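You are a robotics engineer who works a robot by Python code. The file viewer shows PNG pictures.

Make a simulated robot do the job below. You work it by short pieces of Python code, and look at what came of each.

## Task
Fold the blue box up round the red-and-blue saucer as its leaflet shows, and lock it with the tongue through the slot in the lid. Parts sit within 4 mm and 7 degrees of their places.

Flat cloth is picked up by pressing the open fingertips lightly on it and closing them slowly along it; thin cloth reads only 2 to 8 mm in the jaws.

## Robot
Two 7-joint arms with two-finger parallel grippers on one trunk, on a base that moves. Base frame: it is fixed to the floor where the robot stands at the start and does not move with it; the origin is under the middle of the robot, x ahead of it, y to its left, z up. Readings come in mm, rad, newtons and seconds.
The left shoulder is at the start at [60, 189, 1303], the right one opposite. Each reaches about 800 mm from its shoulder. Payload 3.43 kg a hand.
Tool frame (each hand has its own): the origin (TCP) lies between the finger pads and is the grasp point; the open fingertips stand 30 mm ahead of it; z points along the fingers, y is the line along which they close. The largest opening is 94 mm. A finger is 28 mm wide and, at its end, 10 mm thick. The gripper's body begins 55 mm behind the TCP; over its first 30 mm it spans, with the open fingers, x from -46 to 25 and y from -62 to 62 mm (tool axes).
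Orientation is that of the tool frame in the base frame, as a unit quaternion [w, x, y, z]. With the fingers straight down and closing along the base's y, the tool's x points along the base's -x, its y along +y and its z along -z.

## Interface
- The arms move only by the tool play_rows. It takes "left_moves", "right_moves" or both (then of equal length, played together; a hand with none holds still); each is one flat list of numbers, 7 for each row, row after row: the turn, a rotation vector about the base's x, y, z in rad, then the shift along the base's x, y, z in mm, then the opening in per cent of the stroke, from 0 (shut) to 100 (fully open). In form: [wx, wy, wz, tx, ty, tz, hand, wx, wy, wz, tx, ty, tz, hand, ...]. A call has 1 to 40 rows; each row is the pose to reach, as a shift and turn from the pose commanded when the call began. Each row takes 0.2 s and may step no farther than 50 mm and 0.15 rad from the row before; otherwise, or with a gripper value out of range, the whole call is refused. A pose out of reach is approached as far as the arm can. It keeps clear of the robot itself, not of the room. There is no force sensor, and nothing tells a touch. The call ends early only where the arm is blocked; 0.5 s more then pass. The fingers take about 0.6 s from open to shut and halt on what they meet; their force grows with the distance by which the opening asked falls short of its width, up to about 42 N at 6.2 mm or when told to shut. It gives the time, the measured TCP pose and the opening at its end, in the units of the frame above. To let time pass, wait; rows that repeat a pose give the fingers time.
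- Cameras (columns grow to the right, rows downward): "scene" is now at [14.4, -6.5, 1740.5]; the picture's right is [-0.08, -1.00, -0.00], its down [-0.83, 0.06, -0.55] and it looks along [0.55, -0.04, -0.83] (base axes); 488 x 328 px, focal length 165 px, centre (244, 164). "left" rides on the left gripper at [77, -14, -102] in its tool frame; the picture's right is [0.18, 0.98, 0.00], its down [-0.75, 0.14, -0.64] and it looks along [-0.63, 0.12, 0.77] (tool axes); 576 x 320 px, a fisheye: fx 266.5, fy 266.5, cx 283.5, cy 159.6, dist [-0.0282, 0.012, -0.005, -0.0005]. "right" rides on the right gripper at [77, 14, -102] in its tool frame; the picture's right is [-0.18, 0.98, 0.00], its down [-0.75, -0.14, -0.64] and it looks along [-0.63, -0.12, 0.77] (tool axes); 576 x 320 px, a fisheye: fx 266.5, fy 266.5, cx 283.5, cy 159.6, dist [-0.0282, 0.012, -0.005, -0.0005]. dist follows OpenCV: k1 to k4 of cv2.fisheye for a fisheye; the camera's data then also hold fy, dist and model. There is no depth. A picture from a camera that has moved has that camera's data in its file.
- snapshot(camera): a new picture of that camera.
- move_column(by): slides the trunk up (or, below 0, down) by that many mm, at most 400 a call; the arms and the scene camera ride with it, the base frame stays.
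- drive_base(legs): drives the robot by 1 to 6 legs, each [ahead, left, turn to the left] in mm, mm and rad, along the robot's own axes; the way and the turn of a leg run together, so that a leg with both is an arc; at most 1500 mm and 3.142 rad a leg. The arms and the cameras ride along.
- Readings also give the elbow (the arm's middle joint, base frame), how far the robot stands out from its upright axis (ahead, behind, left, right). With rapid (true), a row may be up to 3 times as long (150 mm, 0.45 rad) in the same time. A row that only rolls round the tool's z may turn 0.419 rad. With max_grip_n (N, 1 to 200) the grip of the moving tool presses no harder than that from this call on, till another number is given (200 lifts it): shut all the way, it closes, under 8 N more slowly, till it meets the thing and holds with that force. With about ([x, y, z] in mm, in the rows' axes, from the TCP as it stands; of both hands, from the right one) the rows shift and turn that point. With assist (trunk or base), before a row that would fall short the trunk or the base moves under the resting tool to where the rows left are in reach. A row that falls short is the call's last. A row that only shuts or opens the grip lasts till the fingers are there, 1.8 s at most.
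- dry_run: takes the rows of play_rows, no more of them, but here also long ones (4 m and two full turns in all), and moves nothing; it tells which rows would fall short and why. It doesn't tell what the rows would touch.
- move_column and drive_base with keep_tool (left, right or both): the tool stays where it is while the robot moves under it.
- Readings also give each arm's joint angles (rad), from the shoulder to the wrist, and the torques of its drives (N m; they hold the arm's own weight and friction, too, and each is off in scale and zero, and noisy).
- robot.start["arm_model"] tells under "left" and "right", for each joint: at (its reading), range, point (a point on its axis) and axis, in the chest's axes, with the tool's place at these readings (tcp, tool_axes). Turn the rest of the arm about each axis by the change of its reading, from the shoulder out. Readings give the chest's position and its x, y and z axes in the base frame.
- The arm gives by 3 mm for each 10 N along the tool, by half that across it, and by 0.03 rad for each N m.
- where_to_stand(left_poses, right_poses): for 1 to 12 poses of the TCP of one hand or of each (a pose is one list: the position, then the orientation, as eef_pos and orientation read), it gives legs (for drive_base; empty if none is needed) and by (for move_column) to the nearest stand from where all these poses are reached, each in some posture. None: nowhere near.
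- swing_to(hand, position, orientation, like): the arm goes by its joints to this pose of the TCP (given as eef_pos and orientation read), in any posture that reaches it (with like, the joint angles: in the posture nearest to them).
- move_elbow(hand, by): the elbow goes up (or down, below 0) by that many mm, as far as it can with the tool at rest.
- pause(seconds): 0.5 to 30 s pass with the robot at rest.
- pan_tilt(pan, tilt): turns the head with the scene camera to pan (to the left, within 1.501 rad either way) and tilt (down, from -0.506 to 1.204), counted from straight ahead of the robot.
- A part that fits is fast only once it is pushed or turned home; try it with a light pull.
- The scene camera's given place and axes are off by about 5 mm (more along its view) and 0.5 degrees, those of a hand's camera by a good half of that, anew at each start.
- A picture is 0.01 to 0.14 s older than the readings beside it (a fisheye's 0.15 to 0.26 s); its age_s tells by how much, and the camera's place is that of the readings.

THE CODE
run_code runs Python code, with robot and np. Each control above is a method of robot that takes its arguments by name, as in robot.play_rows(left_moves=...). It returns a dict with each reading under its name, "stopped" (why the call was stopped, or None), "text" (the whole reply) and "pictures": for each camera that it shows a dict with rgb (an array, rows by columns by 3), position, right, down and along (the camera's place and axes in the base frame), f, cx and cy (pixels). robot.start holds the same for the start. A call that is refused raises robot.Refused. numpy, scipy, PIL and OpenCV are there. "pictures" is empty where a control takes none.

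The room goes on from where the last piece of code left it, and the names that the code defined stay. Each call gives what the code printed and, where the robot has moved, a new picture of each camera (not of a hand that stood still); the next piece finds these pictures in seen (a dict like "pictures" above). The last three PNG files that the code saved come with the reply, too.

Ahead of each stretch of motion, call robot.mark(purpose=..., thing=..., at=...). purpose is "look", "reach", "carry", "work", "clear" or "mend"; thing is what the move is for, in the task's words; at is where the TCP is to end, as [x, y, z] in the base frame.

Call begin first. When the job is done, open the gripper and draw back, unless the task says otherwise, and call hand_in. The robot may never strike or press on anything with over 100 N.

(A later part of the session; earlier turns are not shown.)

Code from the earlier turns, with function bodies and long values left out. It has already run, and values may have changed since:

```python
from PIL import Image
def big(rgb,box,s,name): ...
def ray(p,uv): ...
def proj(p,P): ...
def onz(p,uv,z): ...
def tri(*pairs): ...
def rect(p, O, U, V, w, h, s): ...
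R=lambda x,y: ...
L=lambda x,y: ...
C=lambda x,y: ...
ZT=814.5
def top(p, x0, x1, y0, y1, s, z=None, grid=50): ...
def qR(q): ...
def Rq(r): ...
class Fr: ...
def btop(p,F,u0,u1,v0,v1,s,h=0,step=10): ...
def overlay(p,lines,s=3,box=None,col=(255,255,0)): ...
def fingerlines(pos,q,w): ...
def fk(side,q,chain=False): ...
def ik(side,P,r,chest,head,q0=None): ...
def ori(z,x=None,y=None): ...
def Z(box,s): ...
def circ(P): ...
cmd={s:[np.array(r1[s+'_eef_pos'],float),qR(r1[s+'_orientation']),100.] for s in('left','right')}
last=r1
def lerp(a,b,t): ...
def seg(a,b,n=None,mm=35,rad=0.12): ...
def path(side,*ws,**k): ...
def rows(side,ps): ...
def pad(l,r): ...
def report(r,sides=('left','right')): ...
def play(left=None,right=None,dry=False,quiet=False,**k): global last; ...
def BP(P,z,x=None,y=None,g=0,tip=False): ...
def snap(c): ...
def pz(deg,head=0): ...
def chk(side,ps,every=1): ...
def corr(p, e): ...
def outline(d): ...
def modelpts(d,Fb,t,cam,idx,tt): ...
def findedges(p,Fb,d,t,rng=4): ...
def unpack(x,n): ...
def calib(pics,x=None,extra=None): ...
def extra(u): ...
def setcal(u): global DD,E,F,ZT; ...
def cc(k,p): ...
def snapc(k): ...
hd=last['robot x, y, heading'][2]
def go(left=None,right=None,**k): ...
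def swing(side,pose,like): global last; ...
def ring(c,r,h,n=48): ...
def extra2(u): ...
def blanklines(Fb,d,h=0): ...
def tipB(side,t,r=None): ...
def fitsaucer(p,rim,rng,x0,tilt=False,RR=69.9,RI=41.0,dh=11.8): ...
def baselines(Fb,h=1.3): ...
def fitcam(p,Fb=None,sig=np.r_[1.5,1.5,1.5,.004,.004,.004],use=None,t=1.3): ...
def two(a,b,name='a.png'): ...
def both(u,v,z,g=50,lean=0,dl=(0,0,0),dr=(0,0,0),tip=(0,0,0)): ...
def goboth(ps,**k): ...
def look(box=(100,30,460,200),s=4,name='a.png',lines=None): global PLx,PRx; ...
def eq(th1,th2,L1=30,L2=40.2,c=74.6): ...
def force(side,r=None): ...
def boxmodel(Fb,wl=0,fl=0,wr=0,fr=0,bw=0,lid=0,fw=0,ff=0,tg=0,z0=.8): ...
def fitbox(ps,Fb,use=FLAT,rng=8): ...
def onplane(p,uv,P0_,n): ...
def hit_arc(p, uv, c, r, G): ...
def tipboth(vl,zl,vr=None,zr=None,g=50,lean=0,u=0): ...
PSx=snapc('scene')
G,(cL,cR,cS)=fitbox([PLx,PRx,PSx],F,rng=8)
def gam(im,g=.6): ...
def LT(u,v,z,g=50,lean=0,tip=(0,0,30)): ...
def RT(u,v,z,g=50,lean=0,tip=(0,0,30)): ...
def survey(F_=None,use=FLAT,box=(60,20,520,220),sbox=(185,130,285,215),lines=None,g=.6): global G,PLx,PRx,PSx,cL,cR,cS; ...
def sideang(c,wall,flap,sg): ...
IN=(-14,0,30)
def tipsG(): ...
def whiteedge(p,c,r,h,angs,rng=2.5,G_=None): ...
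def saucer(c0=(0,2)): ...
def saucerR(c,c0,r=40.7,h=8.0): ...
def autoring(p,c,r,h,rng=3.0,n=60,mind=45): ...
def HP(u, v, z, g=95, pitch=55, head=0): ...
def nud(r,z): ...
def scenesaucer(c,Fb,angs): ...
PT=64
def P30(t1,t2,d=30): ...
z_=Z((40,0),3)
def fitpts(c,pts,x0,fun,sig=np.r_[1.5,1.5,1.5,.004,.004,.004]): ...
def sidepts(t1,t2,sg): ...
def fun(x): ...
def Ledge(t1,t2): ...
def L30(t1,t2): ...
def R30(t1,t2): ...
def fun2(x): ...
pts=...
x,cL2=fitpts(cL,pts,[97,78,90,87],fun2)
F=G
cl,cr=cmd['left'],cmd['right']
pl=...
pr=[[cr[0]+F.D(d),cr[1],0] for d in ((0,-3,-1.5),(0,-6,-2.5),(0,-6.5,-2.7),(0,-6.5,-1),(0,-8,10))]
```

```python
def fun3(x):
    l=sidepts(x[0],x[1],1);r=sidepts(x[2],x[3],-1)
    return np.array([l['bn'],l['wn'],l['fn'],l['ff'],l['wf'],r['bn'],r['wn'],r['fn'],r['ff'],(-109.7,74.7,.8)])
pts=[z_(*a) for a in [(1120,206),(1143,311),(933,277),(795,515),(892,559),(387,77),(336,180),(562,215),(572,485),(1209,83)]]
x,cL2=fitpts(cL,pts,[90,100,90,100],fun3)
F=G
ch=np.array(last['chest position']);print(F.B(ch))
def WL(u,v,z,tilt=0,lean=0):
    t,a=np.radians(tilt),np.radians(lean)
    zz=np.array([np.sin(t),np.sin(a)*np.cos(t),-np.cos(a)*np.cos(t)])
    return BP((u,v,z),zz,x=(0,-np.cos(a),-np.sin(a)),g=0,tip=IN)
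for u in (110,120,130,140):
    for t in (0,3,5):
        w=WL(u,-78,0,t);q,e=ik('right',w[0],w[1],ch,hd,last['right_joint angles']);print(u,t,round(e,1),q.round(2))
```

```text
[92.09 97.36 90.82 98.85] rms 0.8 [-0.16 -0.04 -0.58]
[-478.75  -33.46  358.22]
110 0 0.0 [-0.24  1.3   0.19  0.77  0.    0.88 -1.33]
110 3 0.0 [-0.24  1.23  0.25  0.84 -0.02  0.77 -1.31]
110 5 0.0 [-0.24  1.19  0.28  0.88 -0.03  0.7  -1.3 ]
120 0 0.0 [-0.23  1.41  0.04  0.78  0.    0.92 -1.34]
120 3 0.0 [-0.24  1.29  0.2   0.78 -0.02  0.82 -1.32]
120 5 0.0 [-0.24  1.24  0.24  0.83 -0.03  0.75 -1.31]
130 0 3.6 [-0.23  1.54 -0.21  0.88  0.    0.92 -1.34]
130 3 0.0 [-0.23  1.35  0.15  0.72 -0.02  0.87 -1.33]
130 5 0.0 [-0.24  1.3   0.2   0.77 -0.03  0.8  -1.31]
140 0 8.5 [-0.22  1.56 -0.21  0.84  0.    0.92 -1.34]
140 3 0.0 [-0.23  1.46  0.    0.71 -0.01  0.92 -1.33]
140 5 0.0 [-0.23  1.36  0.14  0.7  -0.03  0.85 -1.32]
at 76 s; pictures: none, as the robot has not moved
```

```python
robot.mark(purpose="reach",thing="lid of the blue box",at=list(WL(124,-76,0,3)[0]))
cl=cmd['left']
pl=[[cl[0]+F.D((0,0,-d)),cl[1],100] for d in (1.5,3,4)]
pr=path('right',WL(75,-80,44,1),WL(112,-84,30,3),WL(124,-82,8,3),mm=22)+[WL(124,-81,2,3),WL(124,-80.5,-1.5,3)]
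go(left=pl,right=pr)
survey(box=(40,0,540,220));tipsG()
```

```text
left box [-55.35  -0.98  60.52] err [-1.71 -0.97  3.48] rot err deg [0.1 0.  0.1] w 93.5 q [-0.511, 0.222, 1.278, 1.314, 1.239, -0.227, -0.768] tq [-0.02, -6.56, -6.69, -1.24, -0.15, 0.22, 0.02]
right box [123.77 -93.65  29.72] err [1.34 0.85 1.26] rot err deg [ 0.1 -0.  -0.1] w 0.1 q [-0.239, 1.3, 0.197, 0.747, -0.016, 0.845, -1.323] tq [-1.22, -10.18, -8.91, -2.92, 0.15, 0.15, 0.01]
box shift [-0.82  0.33] yaw deg 0.01 [40, 52, 57] rms 0.34
left reading [-28.8   -1.36  39.68] by camera [-30.14  -1.18  40.05]
right reading [126.18 -79.96  -0.23] by camera [127.11 -80.22   0.37]
at 77 s; pictures: scene, right, a.png, b.png
```

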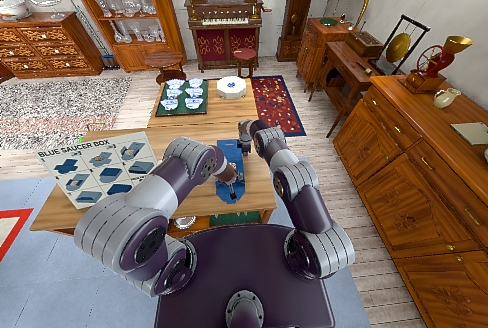

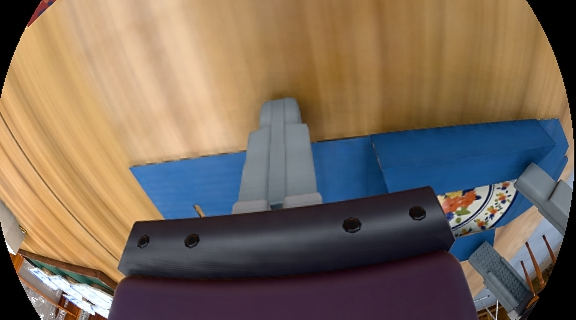

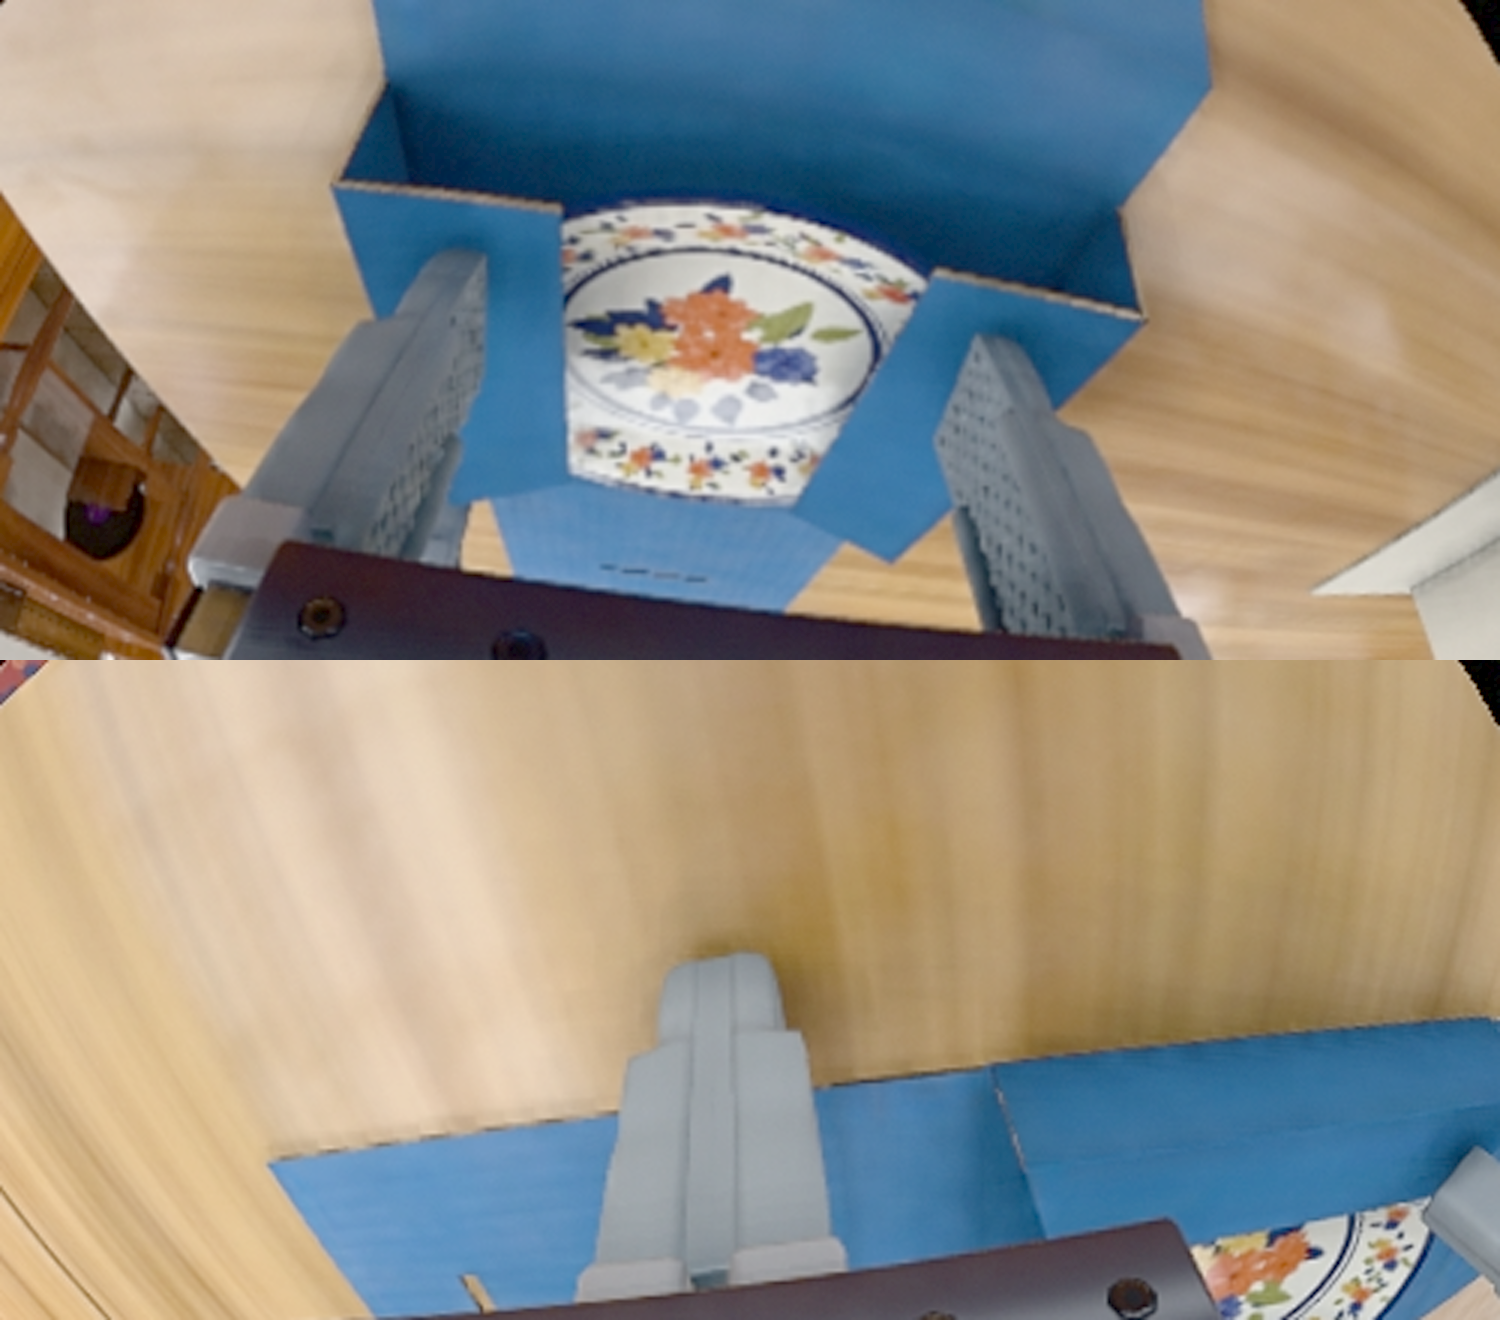

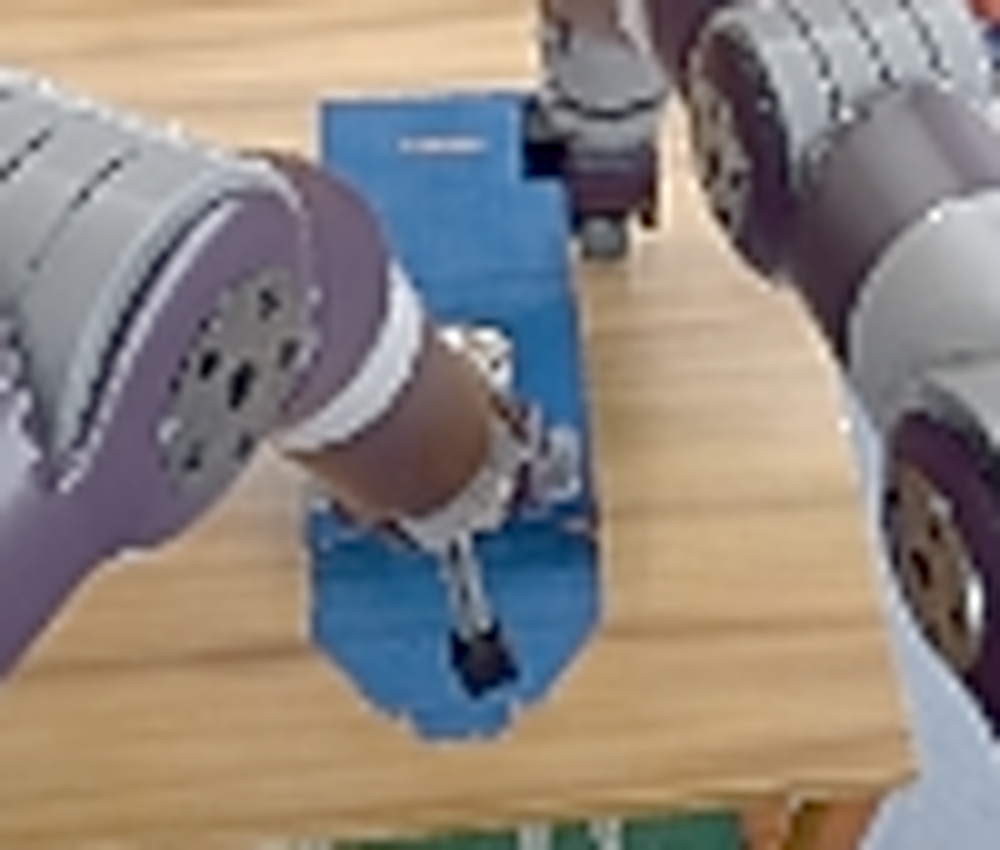

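```python
robot.mark(purpose="work",thing="lid of the blue box",at=list(WL(80,-72,48,3,25)[0]))
def arcW(phi,v,lean=0,tilt=3,r=49.5):
    a=np.radians(phi);return WL(75+r*np.cos(a),v,r*np.sin(a)-1.0,tilt,lean)
pr=[WL(124,-77,-1.2,3),WL(124,-73.3,-1.0,3)]+[arcW(p,v) for p,v in ((0.5,-72.8),(4,-72.5),(9,-72.3),(16,-72.1),(24,-72))]
go(right=pr)
survey(box=(40,0,540,220),use=[7,8,9,10,18,19,20,21]);tipsG()
```

```text
right box [116.32 -83.66  49.92] err [-2.33  2.34  0.82] rot err deg [ 0.   0.1 -0.1] w 0.1 q [-0.258, 1.229, 0.218, 0.799, -0.016, 0.845, -1.302] tq [-0.21, -11.4, -11.29, -3.99, -0.15, 0.03, -0.02]
box shift [0.16 2.02] yaw deg 0.78 [9, 24, 30] rms 0.21
left reading [-29.69  -2.11  39.53] by camera [-30.87  -1.88  40.44]
right reading [116.71 -73.24  19.96] by camera [118.38 -73.56  19.16]
at 79 s; pictures: scene, right, a.png, b.png
```

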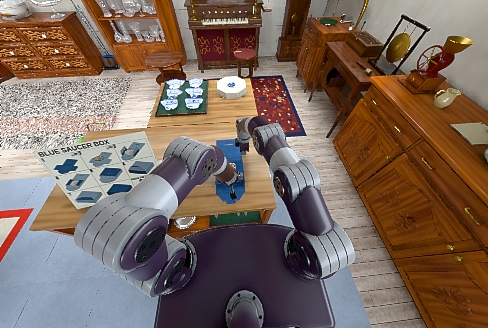

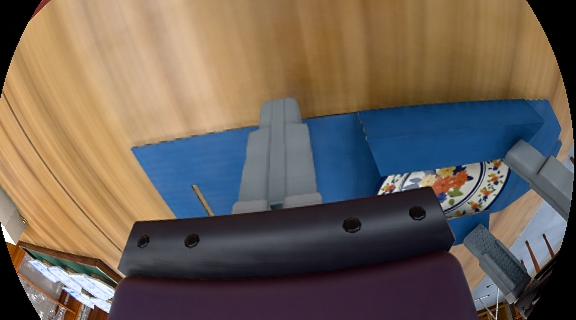

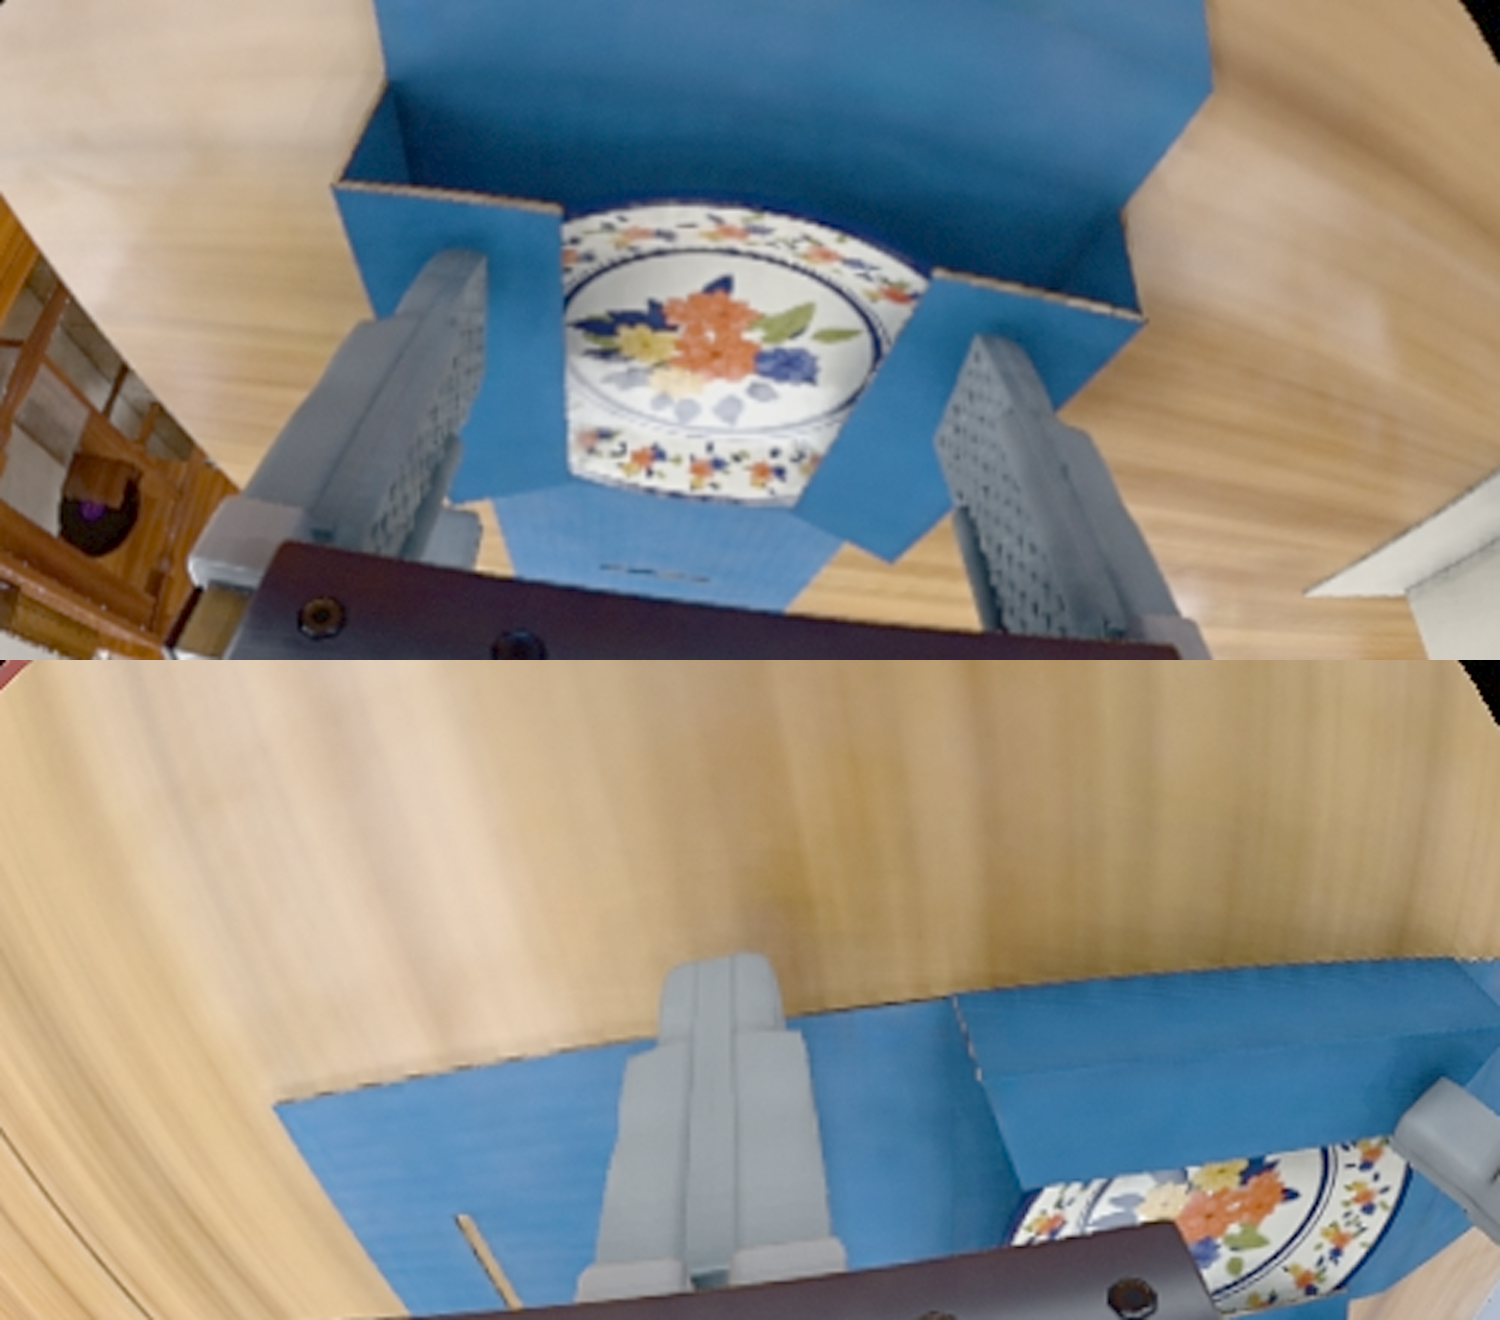

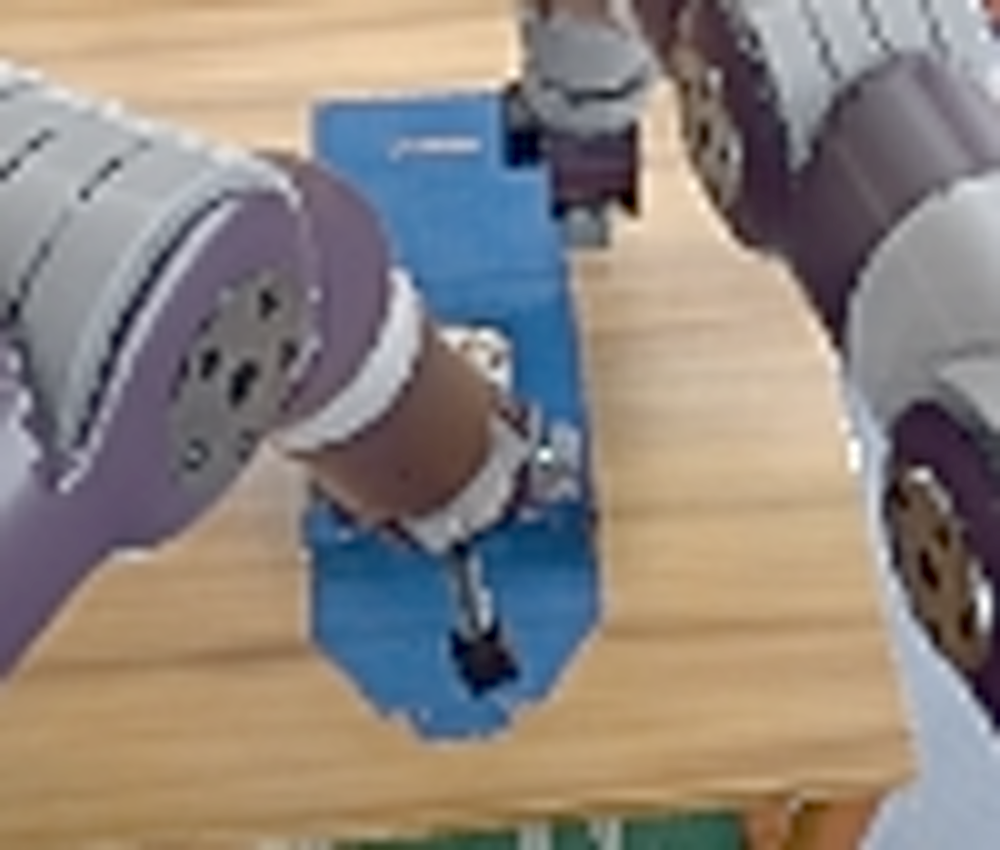

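```python
G,(cL,cR,cS)=fitbox([PLx,PRx,PSx],G);F=G;tipsG()
def WP(P,gam_,lean,w,g=None):
    # pad corner of the outer finger at P; tool x toward the robot; w: true opening
    c,a=np.radians(gam_),np.radians(lean)
    n0=np.array([-np.sin(c),0,np.cos(c)]);vv=np.array([0,1.,0])
    zz=-n0*np.cos(a)+vv*np.sin(a);yy=vv*np.cos(a)+n0*np.sin(a)
    return BP(P,zz,y=yy,g=w/.94 if g is None else g,tip=(14,-w/2,30))
for u in (180,195,210):
  for gm in (22,28,34):
    w=WP((u,-78,0),gm,3,60);q,e=ik('right',w[0],w[1],ch,hd,[-.2,1.2,.2,.8,0,.5,.2]);print(u,gm,round(e,1),q.round(2))
```

```text
box shift [-0.68 -0.1 ] yaw deg -0.24 [41, 57, 58] rms 0.29
left reading [-29.    -2.12  39.53] by camera [-30.33  -1.5   39.85]
right reading [117.7  -72.65  19.96] by camera [119.5  -73.36  19.87]
180 22 0.0 [-0.3   1.35  0.18  0.71 -0.12  0.52  0.37]
180 28 0.0 [-0.31  1.23  0.35  0.77 -0.28  0.33  0.54]
180 34 0.0 [-0.33  1.07  0.75  0.51 -0.5   0.27  0.75]
195 22 0.0 [-0.29  1.47  0.08  0.59 -0.1   0.62  0.34]
195 28 0.0 [-0.3   1.32  0.25  0.71 -0.23  0.39  0.48]
195 34 0.0 [-0.32  1.17  0.58  0.56 -0.45  0.28  0.7 ]
210 22 0.0 [-0.28  1.72 -0.14  0.39 -0.07  0.79  0.31]
210 28 0.0 [-0.3   1.43  0.15  0.61 -0.19  0.47  0.42]
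210 34 0.0 [-0.31  1.28  0.41  0.59 -0.4   0.3   0.63]
at 79 s; pictures: none, as the robot has not moved
```

```python
robot.mark(purpose="mend",thing="lid of the blue box",at=list(WP((192,-78,0),26,3,60)[0]))
cl=cmd['left']
a=WP((186,-86,26),24,3,60)
pr=path('right',a,rad=.14)+[WP((191,-82,10),26,3,60),WP((192,-80,2),26,3,60),WP((192,-79.5,-1.5),26,3,60)]
pl=[[cl[0]+F.D((0,0,-d)),cl[1],100] for d in (1,2)]
chk('right',pr,4)
go(left=pl,right=pr)
survey(box=(40,0,540,220))
def toolpt(side,t,cam=True):
    p,c=(PLx,cL) if side=='left' else (PRx,cR)
    X=np.array(last[side+'_eef_pos'])+qR(last[side+'_orientation']).apply(np.array(t,float))
    M0=np.array([p['right'],p['down'],p['along']]).T;M1=np.array([c['right'],c['down'],c['along']]).T
    return G.B(X),G.B(c['position']+M1@M0.T@(X-p['position']))
print(toolpt('right',(14,-last['right_gripper_width']/2,30)))
```

```text
right 0 0.0 [-0.24, 1.24, 0.21, 0.78, 0.01, 0.83, -1.2]
right 4 0.0 [-0.24, 1.23, 0.23, 0.78, 0.08, 0.69, -0.75]
right 8 0.0 [-0.26, 1.23, 0.24, 0.78, 0.03, 0.55, -0.18]
right 12 0.0 [-0.29, 1.3, 0.25, 0.7, -0.17, 0.45, 0.41]
right 14 0.0 [-0.3, 1.35, 0.23, 0.66, -0.17, 0.46, 0.42]
left box [-54.73  -2.75  60.12] err [-1.6  -1.33  5.08] rot err deg [-0.1 -0.1  0.4] w 93.5 q [-0.513, 0.227, 1.274, 1.311, 1.244, -0.23, -0.763] tq [-0.16, -4.8, -5.36, -0.42, -0.32, 0.77, -0.18]
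right box [190.77 -50.97  35.62] err [0.01 0.14 2.64] rot err deg [ 0.1 -0.1  0. ] w 60.2 q [-0.307, 1.337, 0.232, 0.675, -0.183, 0.452, 0.435] tq [-2.13, -10.78, -9.59, -3.07, 0.37, -0.34, 0.01]
box shift [ 0.7  -0.13] yaw deg -0.02 [39, 52, 62] rms 0.3
(array([191.4 , -79.2 ,   1.08]), array([190.98, -79.54,   0.52]))
at 82 s; pictures: scene, right, a.png, b.png
```

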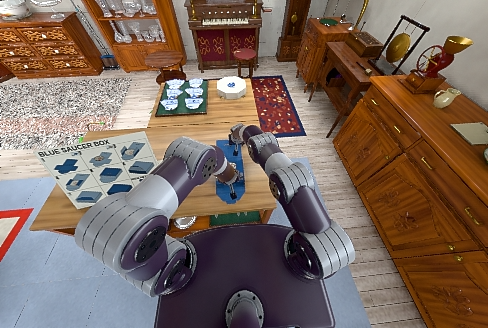

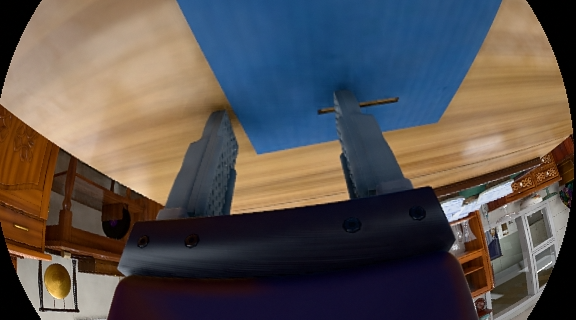

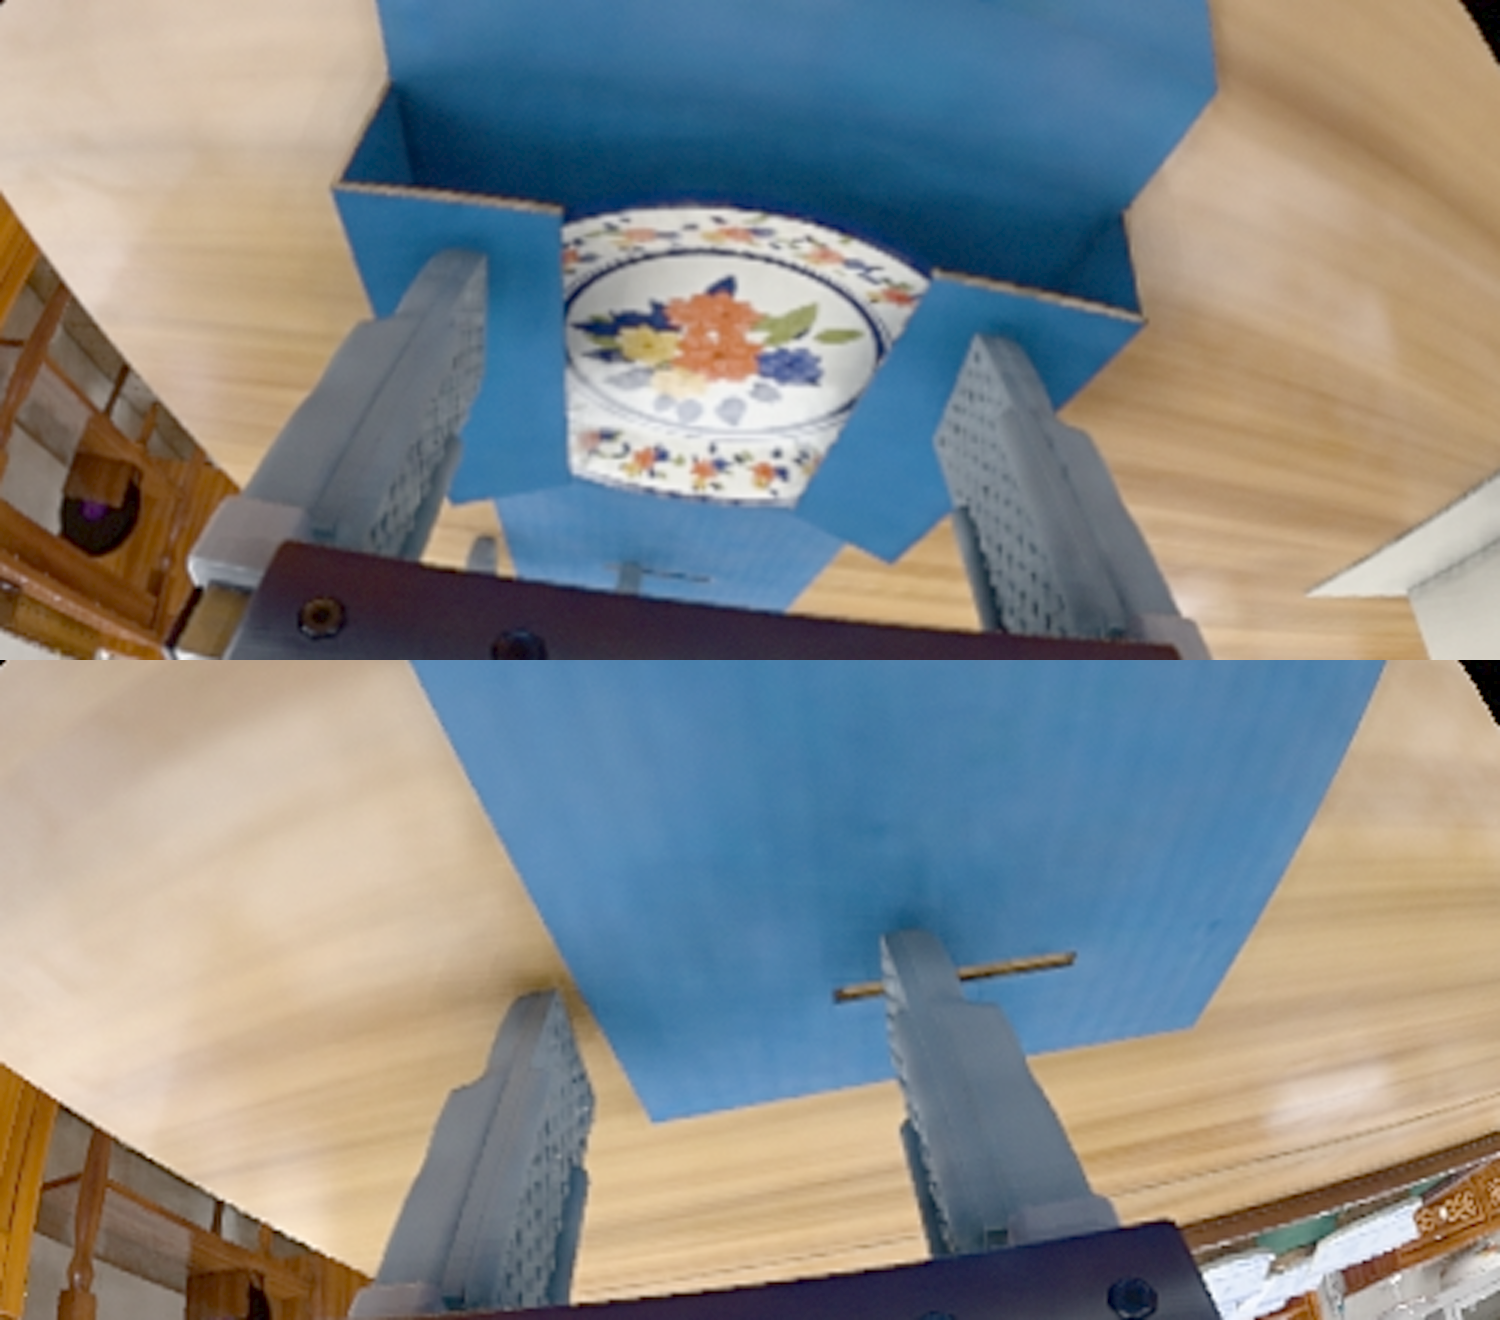

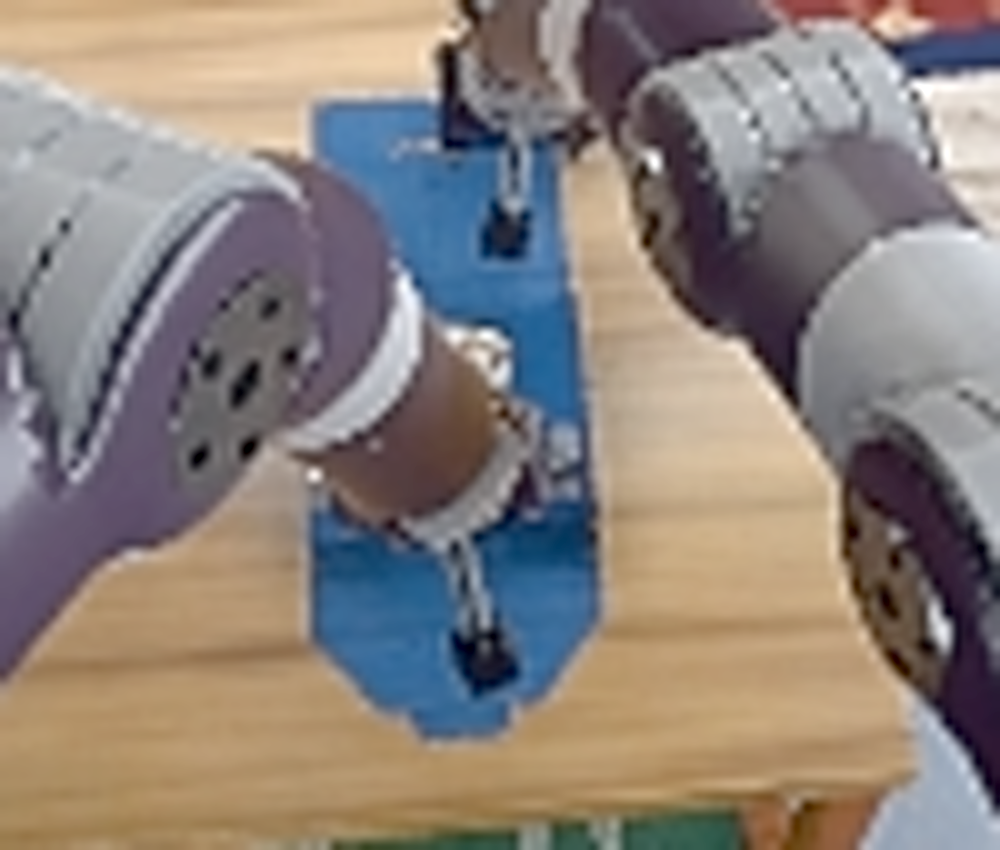

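```python
F=G
robot.mark(purpose="work",thing="lid of the blue box",at=list(WP((100,-74.7,125),35,45,60)[0]))
GQ=52/.94
go(right=[WP((192,-77,-.8),26,3,60),WP((192,-74.6,-.6),26,3,60)])
def lidpt(t1,t2,d,off=0):
    a,b=np.radians(t1),np.radians(t1+t2)
    return 75+33*np.cos(a)+d*np.cos(b)+off*np.sin(b),.8+33*np.sin(a)+d*np.sin(b)-off*np.cos(b)
def WE(t1,t2,gm,lean,v=-74.4,w=60):
    u,z=lidpt(t1,t2,84,1.0);return WP((u,v,z),gm,lean,w,g=GQ)
pr=[WP((192,-74.5,-.4),26,3,60,g=GQ),WP((192,-74.5,.3),26,3,60,g=GQ),WE(1,.5,26,4),WE(3,2,26,7),WE(6,4,26,12),WE(10,7,26,18)]
go(right=pr,max_grip_n=2.5)
survey(box=(40,0,540,220),use=[7,8,9,10,18,19,20,21])
print(toolpt('right',(14,-last['right_gripper_width']/2,30)))
```

```text
right box [190.59 -47.05  34.22] err [-0.17 -0.84  0.34] rot err deg [-0.3  0.1 -0.3] w 60.6 q [-0.316, 1.347, 0.223, 0.663, -0.195, 0.468, 0.45] tq [-2.99, -11.06, -11.06, -4.29, 0.38, -0.93, 0.01]
right box [183.86 -54.31  69.02] err [-0.28  0.83 -1.23] rot err deg [-0.2 -0.2  0.1] w 51.3 q [-0.208, 1.126, 0.398, 0.771, 0.585, 0.401, -0.368] tq [-0.22, -11.82, -11.5, -4.39, 0.21, -0.31, -0.05]
box shift [1.16 0.94] yaw deg 0.61 [9, 0, 30] rms 0.24
(array([185.49, -72.51,  30.18]), array([185.49, -72.51,  30.18]))
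at 90 s; pictures: scene, right, a.png, b.png
```

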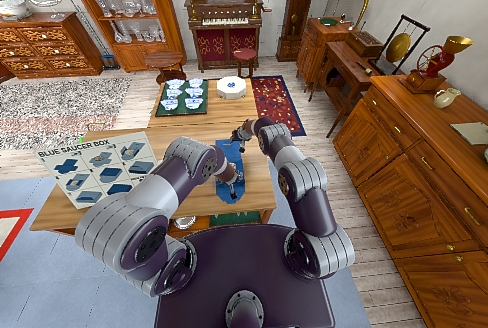

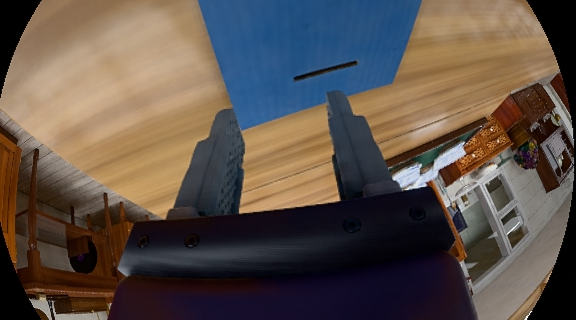

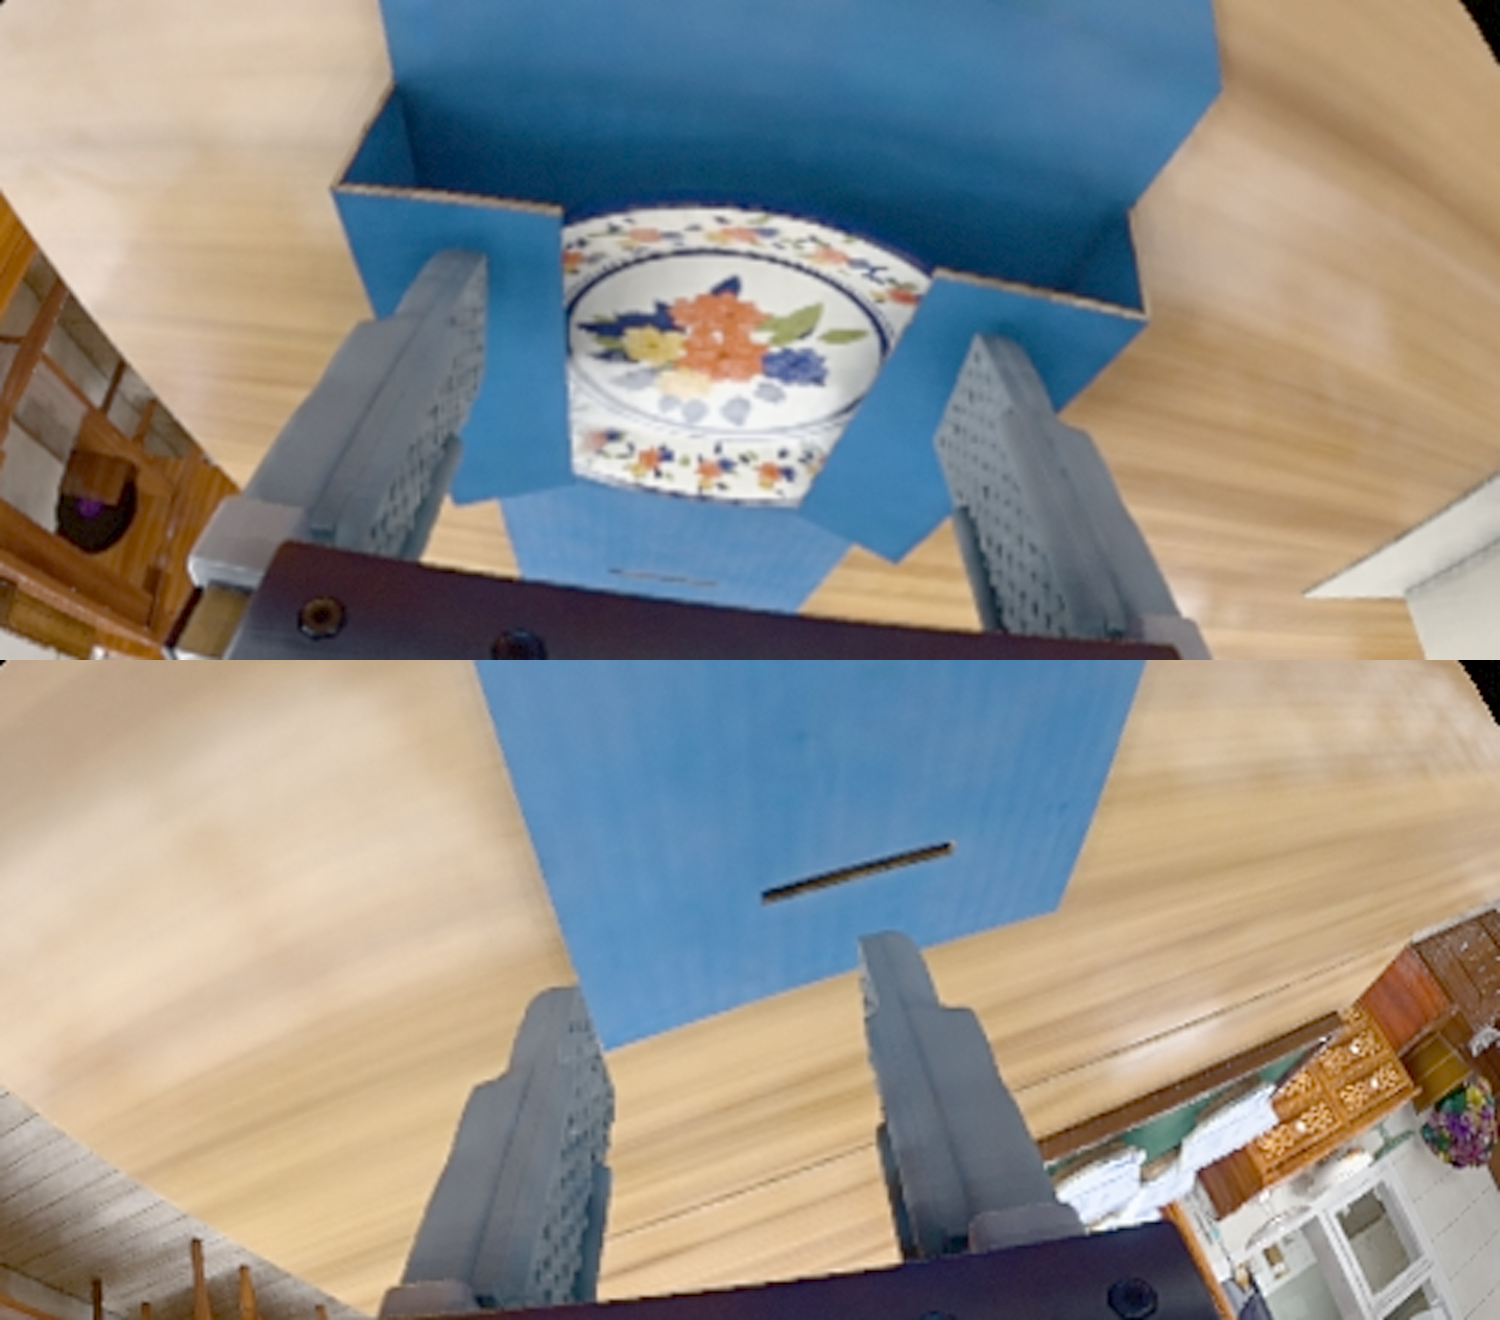

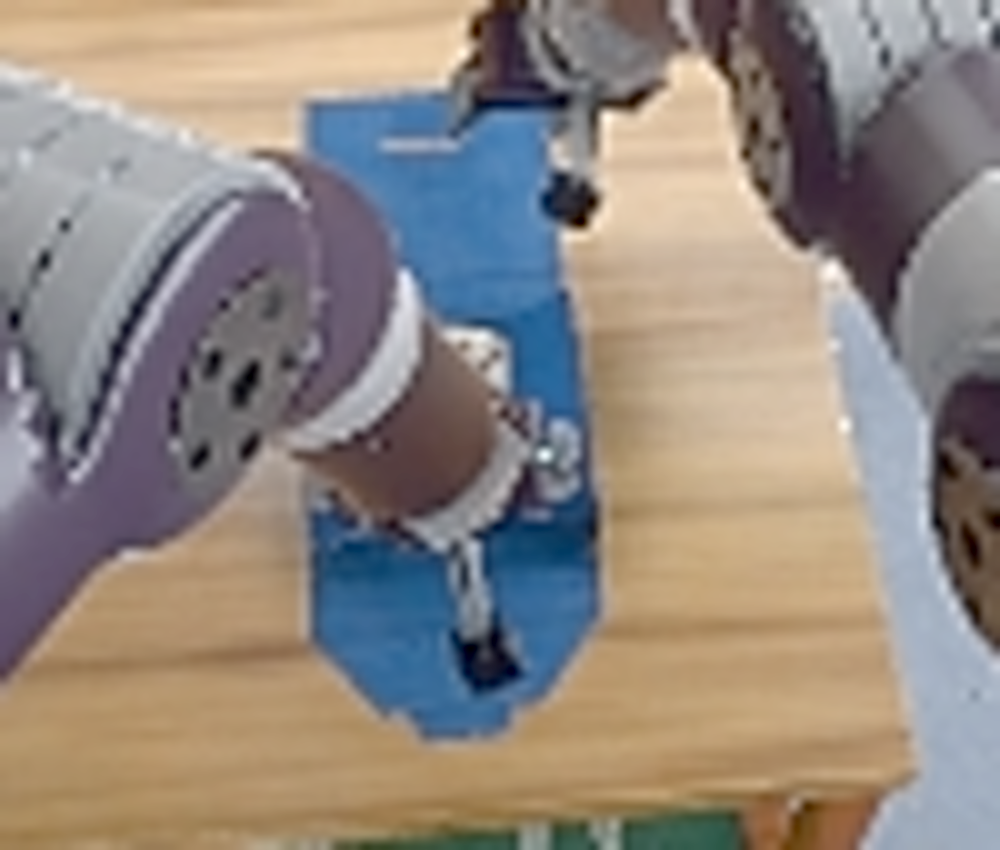

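```python
G,(cL,cR,cS)=fitbox([PLx,PRx,PSx],G);F=G;tipsG()
print('yaw',np.degrees(F.a),F.c,'table front edge',F.B(onz(cS,[Z((185,130),10)(*a) for a in ((100,828),(500,805),(912,778))],ZT)))
cl=cmd['left']
for d in (100,125,140):
    print(d);play(left=path('left',[cl[0]+F.D((-d,0,0)),cl[1],100]),dry=True)
def WF(u,v,z,tilt=0,g=50,tip=(14,0,30)):
    return BP((u,v,z),pz(90-tilt),y=(0,1,0),g=g,tip=tip)
for d in (100,115,125):
  for v in (-20,-40):
    for t in (0,4):
        w=WF(256-d,v,0,t);q,e=ik('right',w[0],w[1],ch,hd,last['right_joint angles']);print(d,v,t,round(e,1),q.round(2))
```

```text
box shift [-1.35  0.18] yaw deg 0.08 [39, 44, 58] rms 0.6
left reading [-28.84  -3.82  39.18] by camera [-28.78  -3.28  40.84]
right reading [208.61 -48.71  49.56] by camera [207.16 -50.01  45.7 ]
yaw -16.793466876014588 [ 544.71 -125.84  819.48] table front edge [[-197.12  175.76    0.  ]
 [-205.7   -14.93    0.  ]
 [-213.06 -214.88    0.  ]]
100
every row is in reach
125
every row is in reach
140
every row is in reach
100 -20 0 36.4 [-0.33  1.65 -0.21  0.64  0.    0.92  0.32]
100 -20 4 24.4 [-0.34  1.66 -0.21  0.61 -0.03  0.92  0.34]
100 -40 0 32.9 [-0.3   1.64 -0.21  0.66  0.    0.92  0.29]
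100 -40 4 20.8 [-0.31  1.65 -0.21  0.64 -0.02  0.92  0.31]
115 -20 0 28.3 [-0.34  1.62 -0.21  0.7   0.    0.92  0.33]
115 -20 4 16.2 [-0.35  1.63 -0.21  0.67 -0.03  0.92  0.35]
115 -40 0 24.9 [-0.31  1.61 -0.21  0.72  0.    0.92  0.29]
115 -40 4 12.6 [-0.32  1.62 -0.21  0.69 -0.02  0.92  0.32]
125 -20 0 23.0 [-0.35  1.61 -0.21  0.73  0.    0.92  0.33]
125 -20 4 10.9 [-0.36  1.62 -0.21  0.71 -0.03  0.92  0.35]
125 -40 0 19.7 [-0.32  1.6  -0.21  0.76  0.    0.92  0.3 ]
125 -40 4 7.4 [-0.32  1.61 -0.21  0.73 -0.03  0.92  0.32]
at 90 s; pictures: scene
```

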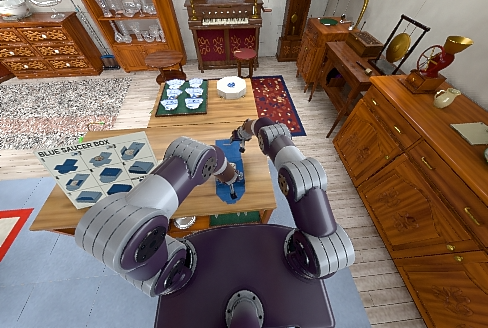

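```python
import inspect
from PIL import Image
ps={n:snapc(n) for n in ['scene','left','right']}
Image.fromarray(ps['scene']['rgb']).resize((1464,984),Image.LANCZOS).save('s.png')
Image.fromarray(ps['left']['rgb']).resize((1152,640),Image.LANCZOS).save('l.png')
Image.fromarray(ps['right']['rgb']).resize((1152,640),Image.LANCZOS).save('r.png')
```

```text
at 90 s; pictures: s.png, l.png, r.png
```

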